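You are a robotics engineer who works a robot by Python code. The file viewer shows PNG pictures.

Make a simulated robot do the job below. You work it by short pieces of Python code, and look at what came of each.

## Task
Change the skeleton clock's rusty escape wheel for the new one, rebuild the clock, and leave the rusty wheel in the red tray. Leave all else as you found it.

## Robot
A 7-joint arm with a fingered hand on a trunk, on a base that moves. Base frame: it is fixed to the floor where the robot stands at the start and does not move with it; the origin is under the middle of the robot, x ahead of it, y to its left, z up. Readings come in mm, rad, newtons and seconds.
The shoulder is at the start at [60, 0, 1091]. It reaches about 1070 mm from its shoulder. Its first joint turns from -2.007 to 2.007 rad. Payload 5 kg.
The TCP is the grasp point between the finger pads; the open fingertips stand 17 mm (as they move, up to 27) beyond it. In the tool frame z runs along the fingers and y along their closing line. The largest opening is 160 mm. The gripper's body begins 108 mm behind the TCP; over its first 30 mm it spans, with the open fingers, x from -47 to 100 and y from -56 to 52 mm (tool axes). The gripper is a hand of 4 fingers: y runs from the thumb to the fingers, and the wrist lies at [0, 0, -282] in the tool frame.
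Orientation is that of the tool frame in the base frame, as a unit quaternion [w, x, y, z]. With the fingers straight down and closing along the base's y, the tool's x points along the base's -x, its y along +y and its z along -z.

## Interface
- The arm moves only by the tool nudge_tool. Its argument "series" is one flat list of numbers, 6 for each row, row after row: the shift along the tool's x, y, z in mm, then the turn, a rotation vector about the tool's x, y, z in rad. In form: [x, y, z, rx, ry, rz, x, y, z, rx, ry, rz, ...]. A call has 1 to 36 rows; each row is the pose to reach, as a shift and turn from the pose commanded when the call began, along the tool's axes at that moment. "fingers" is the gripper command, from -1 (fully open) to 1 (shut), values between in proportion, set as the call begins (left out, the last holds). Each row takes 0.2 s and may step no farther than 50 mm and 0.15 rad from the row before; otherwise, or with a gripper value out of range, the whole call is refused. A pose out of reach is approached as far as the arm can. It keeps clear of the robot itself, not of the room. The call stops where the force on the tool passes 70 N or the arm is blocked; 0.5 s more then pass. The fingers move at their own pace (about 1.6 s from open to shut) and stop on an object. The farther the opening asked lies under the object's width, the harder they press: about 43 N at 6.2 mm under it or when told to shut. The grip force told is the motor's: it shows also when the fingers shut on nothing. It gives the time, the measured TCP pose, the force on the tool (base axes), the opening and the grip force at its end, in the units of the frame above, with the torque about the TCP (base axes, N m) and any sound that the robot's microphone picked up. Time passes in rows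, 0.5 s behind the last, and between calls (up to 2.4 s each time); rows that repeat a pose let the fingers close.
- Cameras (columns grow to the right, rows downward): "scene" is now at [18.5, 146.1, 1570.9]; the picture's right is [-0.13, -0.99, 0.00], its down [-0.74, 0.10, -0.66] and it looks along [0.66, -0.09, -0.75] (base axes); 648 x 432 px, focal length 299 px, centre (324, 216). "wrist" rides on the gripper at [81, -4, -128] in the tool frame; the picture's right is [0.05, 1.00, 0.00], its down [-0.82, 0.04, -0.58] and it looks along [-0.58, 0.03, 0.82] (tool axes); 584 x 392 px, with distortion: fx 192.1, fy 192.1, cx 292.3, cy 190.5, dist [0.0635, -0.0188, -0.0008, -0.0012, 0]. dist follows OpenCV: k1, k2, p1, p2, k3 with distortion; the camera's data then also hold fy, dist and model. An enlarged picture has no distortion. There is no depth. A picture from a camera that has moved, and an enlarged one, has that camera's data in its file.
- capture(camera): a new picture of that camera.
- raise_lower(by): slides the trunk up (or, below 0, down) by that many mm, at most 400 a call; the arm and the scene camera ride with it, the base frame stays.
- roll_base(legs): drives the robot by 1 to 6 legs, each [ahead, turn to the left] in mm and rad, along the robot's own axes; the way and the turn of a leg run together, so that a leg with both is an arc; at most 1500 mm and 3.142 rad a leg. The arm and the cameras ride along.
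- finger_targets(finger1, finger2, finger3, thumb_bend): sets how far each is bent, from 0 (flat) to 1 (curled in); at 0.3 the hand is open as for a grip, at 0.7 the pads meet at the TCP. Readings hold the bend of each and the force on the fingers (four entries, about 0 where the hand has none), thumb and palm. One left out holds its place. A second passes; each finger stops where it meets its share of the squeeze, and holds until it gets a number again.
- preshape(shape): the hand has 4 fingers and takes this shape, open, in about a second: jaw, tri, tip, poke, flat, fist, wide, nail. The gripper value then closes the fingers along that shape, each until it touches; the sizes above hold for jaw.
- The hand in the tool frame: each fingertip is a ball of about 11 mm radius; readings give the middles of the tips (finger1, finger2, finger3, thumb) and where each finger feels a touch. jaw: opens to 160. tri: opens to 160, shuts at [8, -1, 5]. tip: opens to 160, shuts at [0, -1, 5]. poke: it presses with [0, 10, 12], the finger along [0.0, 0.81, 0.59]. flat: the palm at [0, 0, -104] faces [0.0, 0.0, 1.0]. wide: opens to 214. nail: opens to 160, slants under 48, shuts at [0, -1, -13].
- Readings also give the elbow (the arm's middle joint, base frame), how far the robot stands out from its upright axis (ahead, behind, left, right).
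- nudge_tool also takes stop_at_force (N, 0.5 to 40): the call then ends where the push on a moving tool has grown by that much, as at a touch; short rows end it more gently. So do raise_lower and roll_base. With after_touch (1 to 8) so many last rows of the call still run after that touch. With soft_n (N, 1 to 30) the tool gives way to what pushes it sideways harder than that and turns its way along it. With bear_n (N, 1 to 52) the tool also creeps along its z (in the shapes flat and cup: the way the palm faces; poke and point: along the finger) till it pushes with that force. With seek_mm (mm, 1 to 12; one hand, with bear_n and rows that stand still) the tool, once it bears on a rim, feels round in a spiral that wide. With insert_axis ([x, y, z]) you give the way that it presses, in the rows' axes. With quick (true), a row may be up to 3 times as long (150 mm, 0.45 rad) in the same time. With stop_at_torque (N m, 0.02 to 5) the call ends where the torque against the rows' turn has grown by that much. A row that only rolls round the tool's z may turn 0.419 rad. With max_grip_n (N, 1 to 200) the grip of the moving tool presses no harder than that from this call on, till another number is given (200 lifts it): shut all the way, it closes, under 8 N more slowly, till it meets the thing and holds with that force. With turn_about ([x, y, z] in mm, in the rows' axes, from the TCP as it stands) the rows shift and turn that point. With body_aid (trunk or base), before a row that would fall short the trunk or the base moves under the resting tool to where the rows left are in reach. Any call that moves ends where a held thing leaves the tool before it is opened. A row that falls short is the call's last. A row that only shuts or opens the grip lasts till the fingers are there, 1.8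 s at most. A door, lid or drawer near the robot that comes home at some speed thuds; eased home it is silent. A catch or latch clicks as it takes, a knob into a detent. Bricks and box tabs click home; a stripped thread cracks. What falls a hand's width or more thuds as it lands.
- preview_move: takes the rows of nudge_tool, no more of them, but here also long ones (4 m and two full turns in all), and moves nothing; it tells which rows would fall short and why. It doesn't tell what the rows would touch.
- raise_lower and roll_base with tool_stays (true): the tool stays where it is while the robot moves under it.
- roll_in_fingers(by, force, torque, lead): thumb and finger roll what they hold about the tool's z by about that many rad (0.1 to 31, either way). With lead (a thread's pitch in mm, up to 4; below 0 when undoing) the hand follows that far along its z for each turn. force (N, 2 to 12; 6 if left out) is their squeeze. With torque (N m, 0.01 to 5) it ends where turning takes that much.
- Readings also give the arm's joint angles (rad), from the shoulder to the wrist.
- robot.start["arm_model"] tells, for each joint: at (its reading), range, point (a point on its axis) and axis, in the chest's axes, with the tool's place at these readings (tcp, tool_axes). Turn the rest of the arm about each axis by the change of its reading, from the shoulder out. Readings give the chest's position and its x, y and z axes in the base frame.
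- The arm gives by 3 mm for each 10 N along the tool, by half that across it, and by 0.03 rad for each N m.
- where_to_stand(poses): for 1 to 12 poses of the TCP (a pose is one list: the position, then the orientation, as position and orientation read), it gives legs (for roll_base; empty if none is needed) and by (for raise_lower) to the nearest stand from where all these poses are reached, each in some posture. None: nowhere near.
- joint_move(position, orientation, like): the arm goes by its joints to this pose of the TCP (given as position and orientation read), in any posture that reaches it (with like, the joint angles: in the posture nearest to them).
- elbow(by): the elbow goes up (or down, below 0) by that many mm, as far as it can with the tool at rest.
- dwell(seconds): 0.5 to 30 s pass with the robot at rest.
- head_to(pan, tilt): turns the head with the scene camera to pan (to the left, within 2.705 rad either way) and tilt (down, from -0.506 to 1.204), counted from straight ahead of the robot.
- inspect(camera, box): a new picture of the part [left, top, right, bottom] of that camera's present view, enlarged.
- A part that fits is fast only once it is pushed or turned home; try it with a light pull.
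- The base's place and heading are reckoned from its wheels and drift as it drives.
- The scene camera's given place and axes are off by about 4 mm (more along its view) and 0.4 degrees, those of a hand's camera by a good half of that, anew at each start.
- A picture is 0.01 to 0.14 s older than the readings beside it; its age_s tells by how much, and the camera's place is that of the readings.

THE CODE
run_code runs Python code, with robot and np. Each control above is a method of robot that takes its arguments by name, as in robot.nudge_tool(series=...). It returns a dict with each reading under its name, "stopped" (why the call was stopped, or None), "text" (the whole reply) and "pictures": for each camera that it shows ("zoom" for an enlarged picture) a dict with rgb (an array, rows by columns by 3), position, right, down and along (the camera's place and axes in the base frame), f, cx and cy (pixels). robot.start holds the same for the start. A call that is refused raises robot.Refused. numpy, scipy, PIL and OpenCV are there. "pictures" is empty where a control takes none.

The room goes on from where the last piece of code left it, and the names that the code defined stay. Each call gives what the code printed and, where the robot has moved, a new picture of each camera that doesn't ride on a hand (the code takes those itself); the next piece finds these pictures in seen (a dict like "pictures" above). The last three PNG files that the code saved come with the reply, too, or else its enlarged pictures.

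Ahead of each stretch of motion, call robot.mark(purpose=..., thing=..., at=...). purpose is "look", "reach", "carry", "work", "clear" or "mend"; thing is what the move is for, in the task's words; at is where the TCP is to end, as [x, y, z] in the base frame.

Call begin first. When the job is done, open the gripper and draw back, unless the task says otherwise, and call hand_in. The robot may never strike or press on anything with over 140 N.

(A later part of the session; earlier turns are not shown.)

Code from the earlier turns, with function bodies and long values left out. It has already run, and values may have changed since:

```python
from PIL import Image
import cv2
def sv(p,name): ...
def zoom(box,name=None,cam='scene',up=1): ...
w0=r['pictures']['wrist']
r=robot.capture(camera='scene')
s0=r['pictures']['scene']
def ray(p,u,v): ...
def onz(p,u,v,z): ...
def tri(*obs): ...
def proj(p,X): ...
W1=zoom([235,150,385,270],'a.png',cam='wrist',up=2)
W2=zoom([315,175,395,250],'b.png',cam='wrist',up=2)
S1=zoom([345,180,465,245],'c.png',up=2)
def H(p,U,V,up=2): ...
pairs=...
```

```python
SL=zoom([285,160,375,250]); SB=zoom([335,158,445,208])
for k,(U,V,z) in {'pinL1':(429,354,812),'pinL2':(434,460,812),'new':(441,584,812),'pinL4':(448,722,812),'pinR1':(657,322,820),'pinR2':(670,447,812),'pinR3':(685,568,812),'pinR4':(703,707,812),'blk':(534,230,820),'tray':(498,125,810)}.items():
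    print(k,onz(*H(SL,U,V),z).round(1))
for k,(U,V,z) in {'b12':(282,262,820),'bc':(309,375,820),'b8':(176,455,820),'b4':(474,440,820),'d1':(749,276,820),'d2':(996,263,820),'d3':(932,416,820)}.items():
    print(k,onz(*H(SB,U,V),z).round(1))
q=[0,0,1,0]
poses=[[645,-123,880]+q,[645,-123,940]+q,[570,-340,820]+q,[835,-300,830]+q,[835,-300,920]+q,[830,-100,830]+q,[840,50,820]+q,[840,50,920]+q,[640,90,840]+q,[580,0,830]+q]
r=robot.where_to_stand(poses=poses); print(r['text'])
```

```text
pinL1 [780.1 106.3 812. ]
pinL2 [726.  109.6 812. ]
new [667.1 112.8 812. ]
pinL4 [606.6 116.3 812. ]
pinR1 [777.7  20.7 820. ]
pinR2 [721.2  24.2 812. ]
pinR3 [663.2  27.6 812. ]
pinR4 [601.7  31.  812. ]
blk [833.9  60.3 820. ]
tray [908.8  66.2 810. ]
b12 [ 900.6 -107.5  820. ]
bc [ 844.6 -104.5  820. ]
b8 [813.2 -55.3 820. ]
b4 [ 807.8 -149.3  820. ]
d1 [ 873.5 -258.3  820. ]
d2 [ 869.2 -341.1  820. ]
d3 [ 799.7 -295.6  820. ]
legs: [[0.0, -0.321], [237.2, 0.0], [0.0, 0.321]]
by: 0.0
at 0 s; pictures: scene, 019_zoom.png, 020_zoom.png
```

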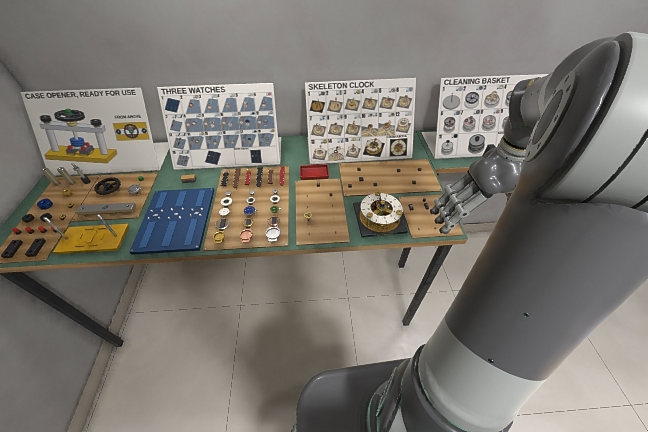

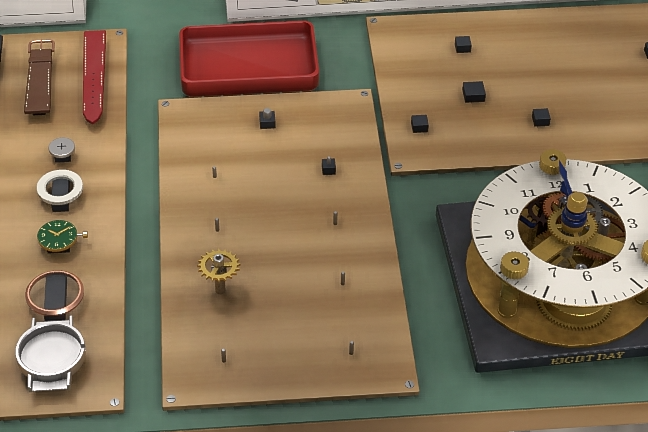

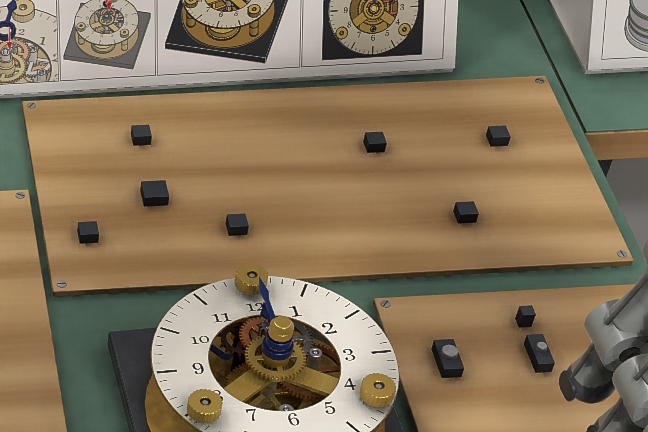

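```python
print('leg',onz(s0,812/2,650/2,0).round(), 'base front',onz(s0,720/2,728/2,300).round(),onz(s0,720/2,728/2,200).round())
robot.mark(purpose='reach',thing='skeleton clock',at=[627,-278,1032])
r=robot.roll_base(legs=[[185,0]]); print(r['text'])
```

```text
leg [ 571. -365.    0.] base front [339. -39. 300.] [364. -54. 200.]
t: 1.6
position: [624.1, -277.7, 1032.9]
orientation: [0.001, 0.0, 1.0, -0.001]
force: [-0.1, -0.1, -0.1]
wrist_torque: [-0.01, -0.06, 0.0]
finger_gap: 160.1
grasp_force: 0.0
shape: jaw
bend: [0.3, 0.3, 0.3, 0.3]
finger forces: [0.1, 0.0, 0.0, 0.0, 0.0, 0.0]
fingertips: [[29.8, 90.1, 6.8], [0.0, 89.4, 6.8], [-30.2, 90.3, 7.2], [-0.4, -92.4, 3.9]]
joint angles: [0.648, 0.178, 0.023, 1.885, -0.356, 1.271, -2.548]
elbow: [328.1, -65.2, 1463.1]
trunk travel left (down, up): [-700.0, 290.0]
robot x, y, heading: [184.6, 0.2, 0.0]
stands out: [508.0, 302.0, 345.0, 386.0]
chest position: [182.3, 0.5, 1090.8]
chest axes: [[1.0, 0.0, 0.001], [0.0, 1.0, 0.0], [-0.001, 0.0, 1.0]]
head pan, tilt: [-0.131, 0.848]
at 2 s; pictures: scene
```

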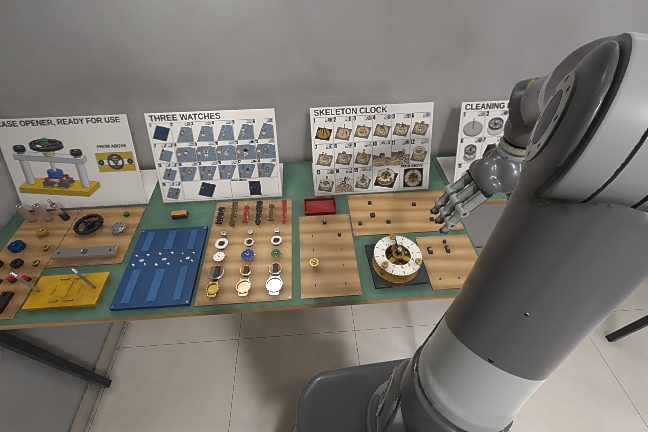

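```python
from scipy.spatial.transform import Rotation as Rot
LOG=[]
def keep(r):
    global last
    last=r; LOG.append({k:v for k,v in r.items() if k!='pictures'}); return r
def Rq(q): return Rot.from_quat([q[1],q[2],q[3],q[0]]).as_matrix()
def brief(r):
    keys=['t','position','orientation','force','wrist_torque','finger_gap','grasp_force','finger forces','fingertips']
    print('stopped:',r['stopped'],'|',' '.join(f"{k}={np.round(r[k],3).tolist()}" for k in keys if k in r))
    known=('t:','position','orientation','force:','wrist_torque','finger_gap','grasp_force','shape','bend','finger forces','fingertips','joint angles','elbow','trunk travel','robot x','stands out','chest','head pan')
    for l in r['text'].split('\n'):
        if not l.startswith(known): print('   >',l)
keep(r)
robot.mark(purpose='reach',thing='cap of the hands',at=[645,-123,890])
r=keep(robot.preshape(shape='tip')); print(r['text'])
w=robot.capture(camera='wrist')['pictures']['wrist']; print({k:v for k,v in w.items() if k!='rgb'})
Image.fromarray(w['rgb']).resize((1168,784),Image.LANCZOS).save('a.png')
zoom([415,130,535,250],'b.png',up=2)
zoom([360,225,440,295],'c.png',up=2)
```

```text
t: 2.5
position: [625.5, -277.8, 1031.4]
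orientation: [0.001, 0.0, 1.0, 0.0]
force: [0.5, 0.6, 0.6]
wrist_torque: [0.01, 0.0, -0.03]
finger_gap: 160.1
grasp_force: 0.0
shape: tip
bend: [0.04, 0.3, 0.04, 0.27]
finger forces: [0.0, 0.1, 0.0, 0.0, 0.0, 0.0]
fingertips: [[29.8, 121.8, -12.3], [0.0, 89.4, 6.8], [-30.0, 122.2, -12.1], [-0.2, -93.1, 4.3]]
joint angles: [0.648, 0.178, 0.023, 1.885, -0.356, 1.269, -2.548]
elbow: [328.1, -65.2, 1463.1]
trunk travel left (down, up): [-700.0, 290.0]
robot x, y, heading: [184.4, 0.2, 0.0]
stands out: [509.0, 302.0, 345.0, 386.0]
chest position: [182.7, -0.5, 1090.4]
chest axes: [[1.0, 0.0, -0.0001], [0.0, 1.0, 0.0], [0.0001, 0.0, 1.0]]
head pan, tilt: [-0.131, 0.848]
{'position': array([ 544.9, -280.8, 1159.6]), 'right': array([-0.0511,  0.9987,  0.0011]), 'down': array([0.8151, 0.041 , 0.5778]), 'along': array([ 0.577 ,  0.0305, -0.8162]), 'f': 192.1, 'cx': 292.3, 'cy': 190.5, 'fy': 192.1, 'dist': array([ 0.0635, -0.0188, -0.0008, -0.0012,  0.    ]), 'model': 'radial', 'age_s': 0.035}
at 2 s; pictures: scene, a.png, b.png, c.png
```

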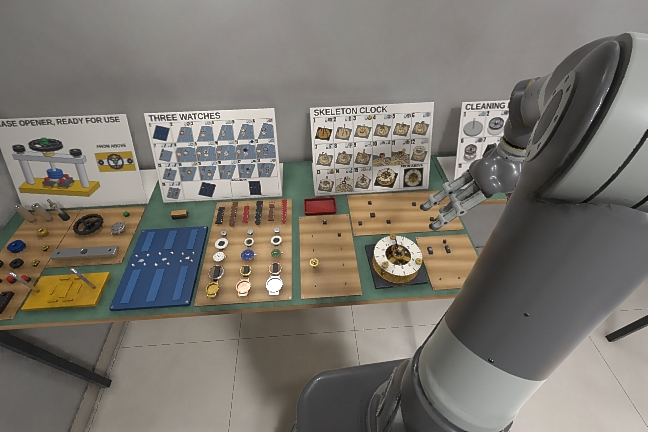

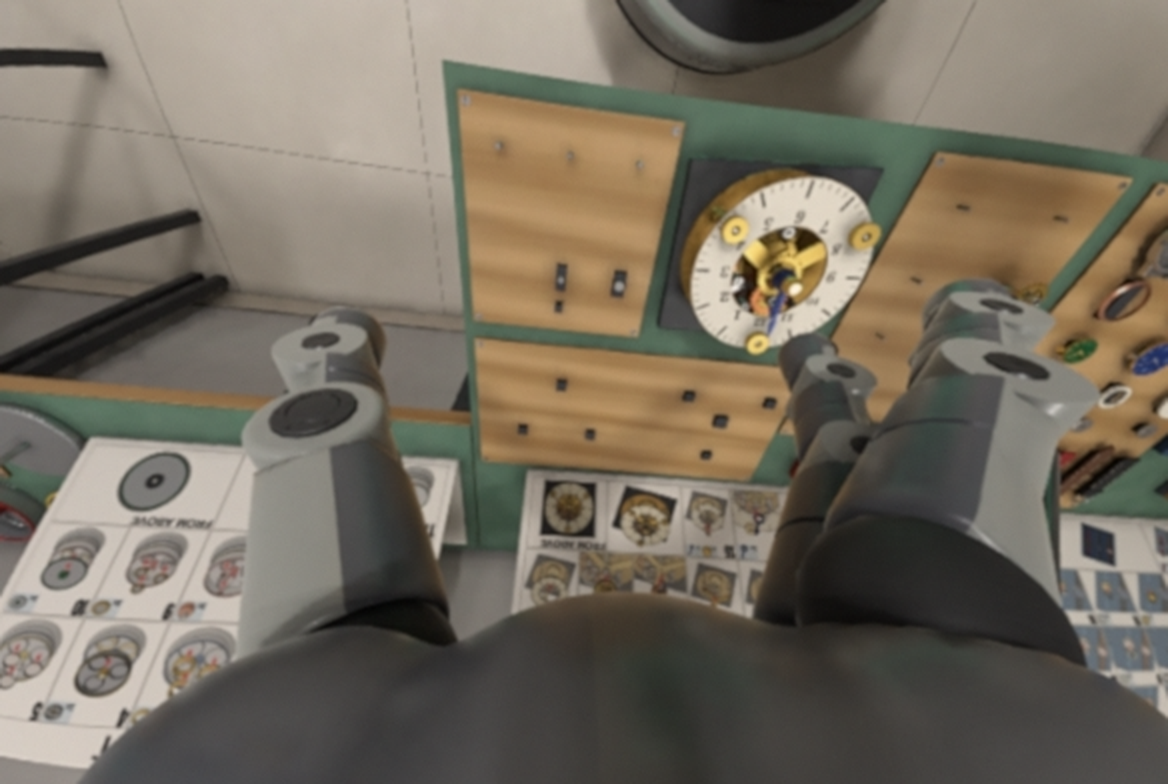

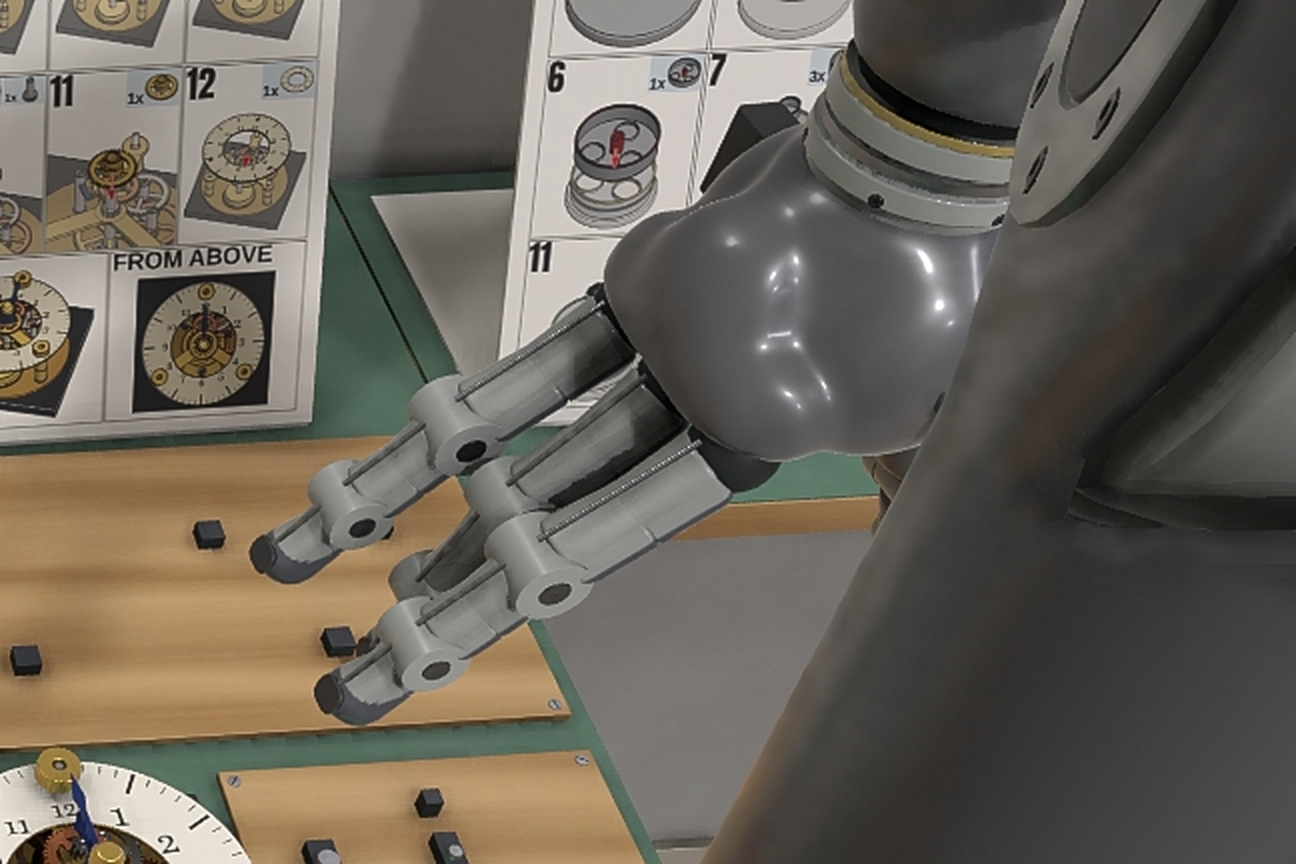

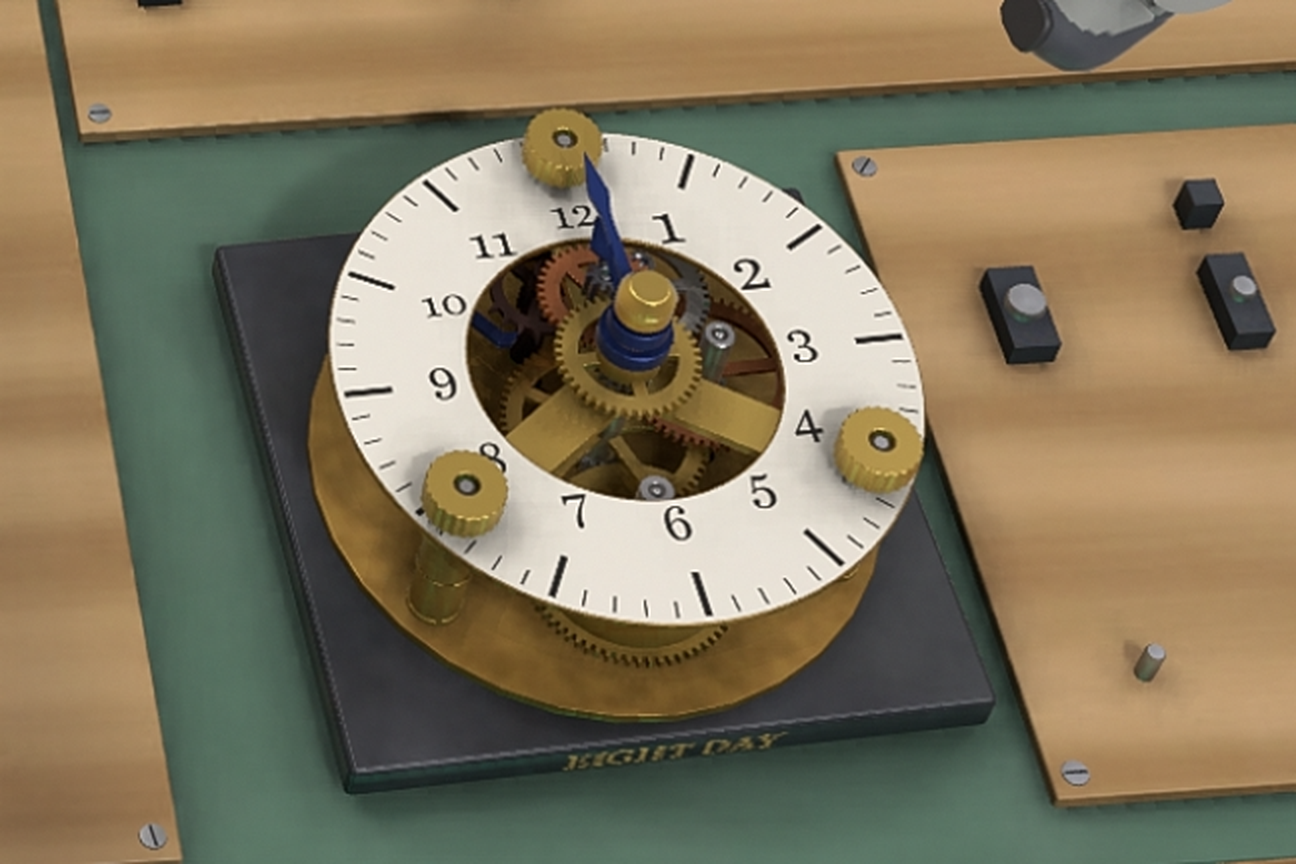

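```python
import time, os, pickle
def mosaic(cam='wrist',box=None,Z=6):
    base=robot.capture(camera=cam)['pictures'][cam]
    Hh,Ww=base['rgb'].shape[:2]
    if box is None: box=[0,0,Ww,Hh]
    tw,th=Ww/Z,Hh/Z
    nx=max(1,int(np.ceil((box[2]-box[0]-tw)/(tw*0.9)))+1); ny=max(1,int(np.ceil((box[3]-box[1]-th)/(th*0.9)))+1)
    xs=np.linspace(box[0],box[2]-tw,nx) if nx>1 else [(box[0]+box[2]-tw)/2]; ys=np.linspace(box[1],box[3]-th,ny) if ny>1 else [(box[1]+box[3]-th)/2]
    T=[]
    for y in ys:
        for x in xs:
            x=min(max(x,0),Ww-tw); y=min(max(y,0),Hh-th)
            T.append(zoom([x,y,x+tw,y+th],cam=cam))
    F=base['f']*Z
    lo=np.min([[-t['cx']/t['f'],-t['cy']/t['f']] for t in T],0); hi=np.max([[(t['rgb'].shape[1]-t['cx'])/t['f'],(t['rgb'].shape[0]-t['cy'])/t['f']] for t in T],0)
    cx,cy=np.ceil(-lo*F); W_,H_=np.ceil((hi-lo)*F).astype(int)+1
    acc=np.zeros((H_,W_,3),np.float32); wt=np.zeros((H_,W_),np.float32)
    for t in T:
        s=F/t['f']; h,w_=t['rgb'].shape[:2]
        # continuous coords: pixel i covers [i,i+1]
        M=np.array([[s,0,cx+s*(0.5-t['cx'])-0.5],[0,s,cy+s*(0.5-t['cy'])-0.5]])
        m=np.minimum.outer(np.minimum(np.arange(h),np.arange(h)[::-1]),np.minimum(np.arange(w_),np.arange(w_)[::-1])).astype(np.float32).clip(0,20)**2+1e-3
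        mm=cv2.warpAffine(m,M,(W_,H_),flags=cv2.INTER_LINEAR)
        acc+=cv2.warpAffine(t['rgb'],M,(W_,H_),flags=cv2.INTER_CUBIC,borderMode=cv2.BORDER_REPLICATE)*mm[...,None]; wt+=mm
    img=(acc/np.maximum(wt,1e-6)[...,None]).clip(0,255).astype(np.uint8)
    out={k:np.array(base[k],float) for k in ('position','right','down','along')}
    out.update(rgb=img,f=F,cx=float(cx),cy=float(cy),cam=cam,read={k:v for k,v in last.items() if k not in('pictures','text')},n=len(T))
    return out
t0=time.time(); V={}
V[0]=mosaic('wrist',[200,20,584,290]); print(V[0]['n'],V[0]['rgb'].shape,time.time()-t0)
V['s0']=mosaic('scene',[290,170,480,305]); print(V['s0']['n'],V['s0']['rgb'].shape,time.time()-t0)
Image.fromarray(V[0]['rgb']).save('a.png'); Image.fromarray(V['s0']['rgb']).save('b.png')
print(os.listdir('.')[:10])
```

```text
25 (1595, 2271, 3) 22.061251401901245
4 (812, 1142, 3) 24.944392442703247
['now.json', '.link', '.new', 'a.png', '.mark', 'c.png', '.shown', 'printed.txt', 'pics', 'b.png']
at 2 s; pictures: b.png
```

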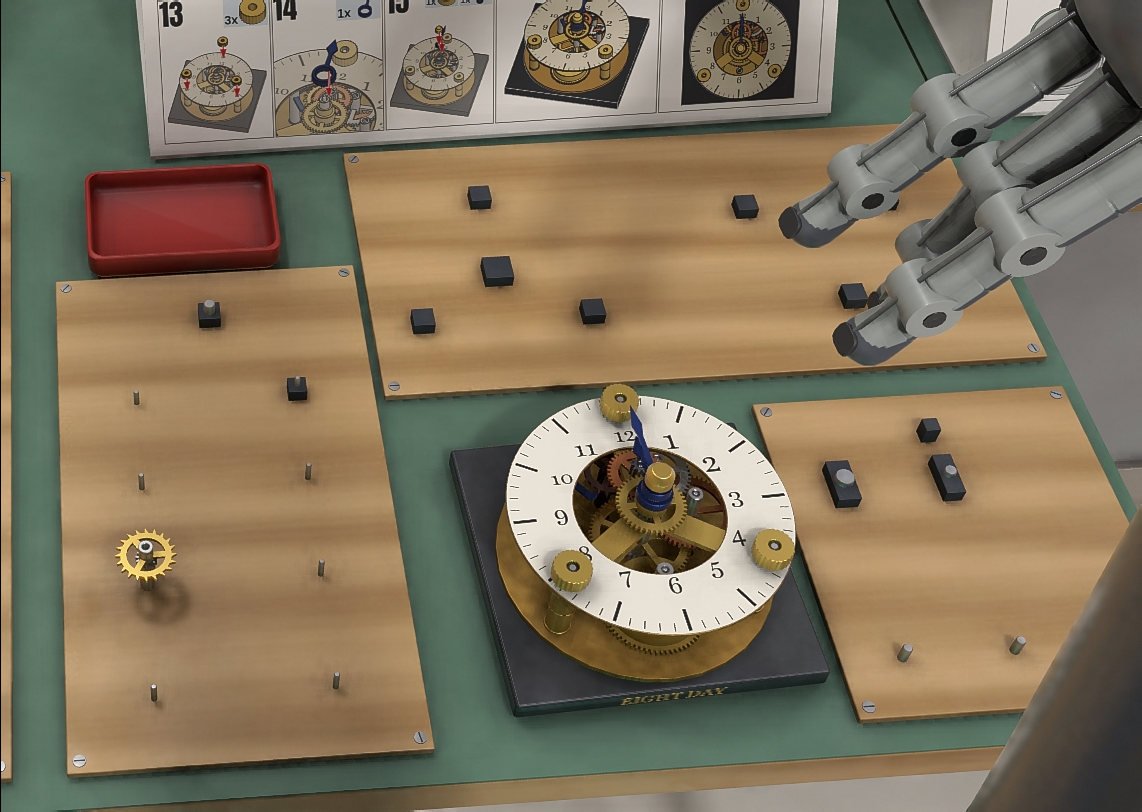

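View /workdir/runs/start0/a.png

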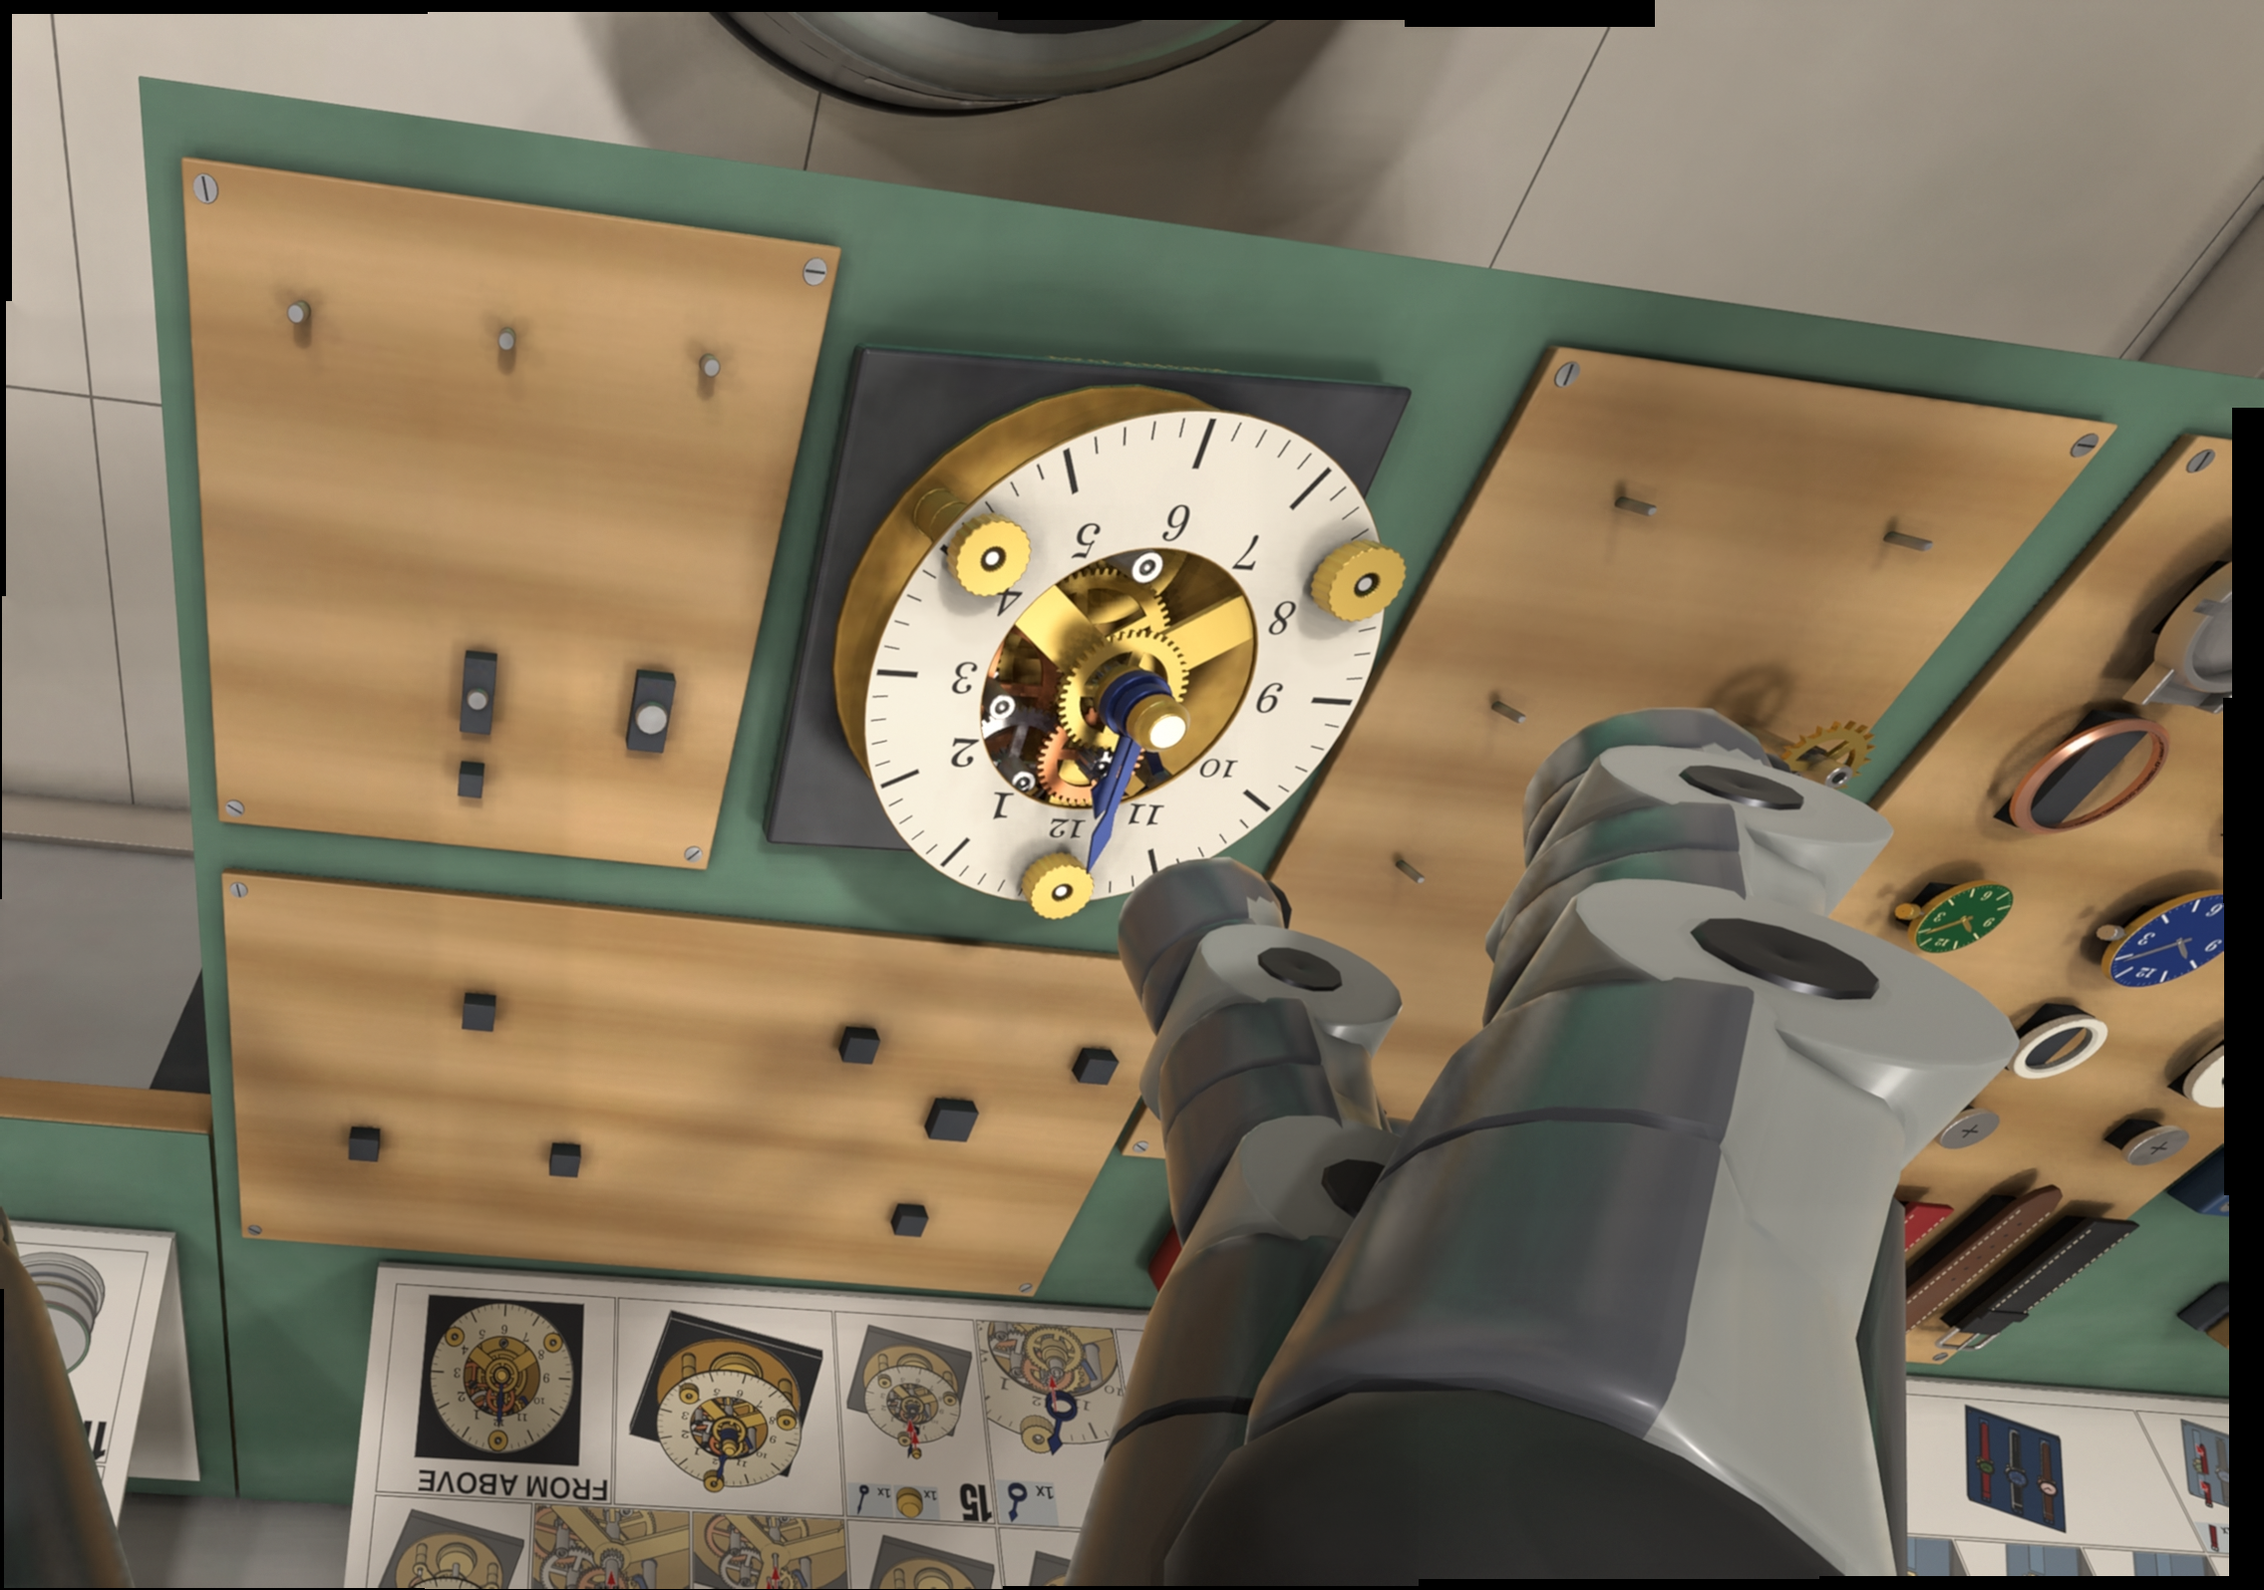

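```python
RD=np.diag([-1.,1.,-1.])
def Ryaw(a): return Rot.from_euler('z',a,degrees=True).as_matrix()@RD
CMD={'p':np.array([625.4,-277.5,1031.7]),'R':RD.copy()}
def g2f(g): return float(np.clip(1-g/80.,-1,1))
def path_rows(pts,R1=None,vmax=40.,hold=0,blend=25.,nmin=1,vend=None):
    """smooth path from the commanded pose through pts (base frame)"""
    P=[CMD['p']]+[np.array(p,float) for p in pts]
    # rounded corners
    Q=[P[0]]
    for i in range(1,len(P)-1):
        a,b,c=P[i-1],P[i],P[i+1]; la,lc=np.linalg.norm(b-a),np.linalg.norm(c-b)
        if la<1e-6 or lc<1e-6: continue
        r_=min(blend,la*0.5,lc*0.5); s,e=b+(a-b)/la*r_,b+(c-b)/lc*r_
        for t in np.linspace(0,1,9): Q.append((1-t)**2*s+2*t*(1-t)*b+t*t*e)
    Q.append(P[-1]); Q=np.array(Q); S=np.r_[0,np.cumsum(np.linalg.norm(np.diff(Q,axis=0),axis=1))]; L=S[-1]
    R0=CMD['R']; R1=R0 if R1 is None else R1; rv=Rot.from_matrix(R0.T@R1).as_rotvec()
    n=max(nmin,int(np.ceil(1.5*L/vmax)),int(np.ceil(1.5*np.linalg.norm(rv)/0.14)))
    t=np.arange(1,n+1)/n; s=3*t*t-2*t**3
    rows=[]
    for si in s:
        p=np.array([np.interp(si*L,S+np.arange(len(S))*1e-9,Q[:,k]) for k in range(3)])
        rows.append(np.r_[R0.T@(p-CMD['p']),rv*si])
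    rows+= [rows[-1]]*hold
    return np.array(rows),P[-1],R1
def go(pts,R1=None,gap=None,vmax=40.,hold=0,blend=25.,nmin=1,show=True,**kw):
    if np.ndim(pts)==1: pts=[pts]
    rows,p1,R1=path_rows(pts,R1,vmax,hold,blend,nmin)
    if gap is not None: kw['fingers']=g2f(gap)
    r=keep(robot.nudge_tool(series=[float(x) for x in rows.ravel()],**kw))
    CMD['p']=np.array(p1,float); CMD['R']=R1
    if r['stopped'] or 'bear_n' in kw or 'soft_n' in kw:
        CMD['p']=np.array(r['position'],float); print('!! CMD taken from the reading')
    if show: brief(r)
    return r
robot.mark(purpose='reach',thing='cap of the hands',at=[645,-123,935])
r=go([[645,-123,985],[645,-123,935]],gap=34,blend=40)
V[1]=mosaic('wrist',[130,10,460,290]); print(V[1]['n'],V[1]['position'],V[1]['right'],V[1]['along'])
Image.fromarray(V[1]['rgb']).save('m.png')
zoom([360,190,460,290],'b.png',up=2)
```

```text
stopped: None | t=4.6 position=[645.2, -122.3, 937.4] orientation=[0.0, 0.0, 1.0, 0.0] force=[0.2, 0.6, 0.6] wrist_torque=[-0.02, 0.0, 0.01] finger_gap=45.2 grasp_force=2.9 finger forces=[0.0, 0.0, 0.1, 0.0, 0.0, 0.0] fingertips=[[30.7, 125.4, -14.8], [-0.2, 28.6, 6.4], [-30.0, 124.5, -15.3], [-0.1, -40.1, 3.8]]
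   > joints allow a turn about the tool's z of: [5.236, -1.047]
20 [ 563.2 -124.9 1064.9] [-5.070e-02  9.987e-01 -2.000e-04] [ 0.5774  0.0291 -0.8159]
at 5 s; pictures: scene, m.png, b.png
```

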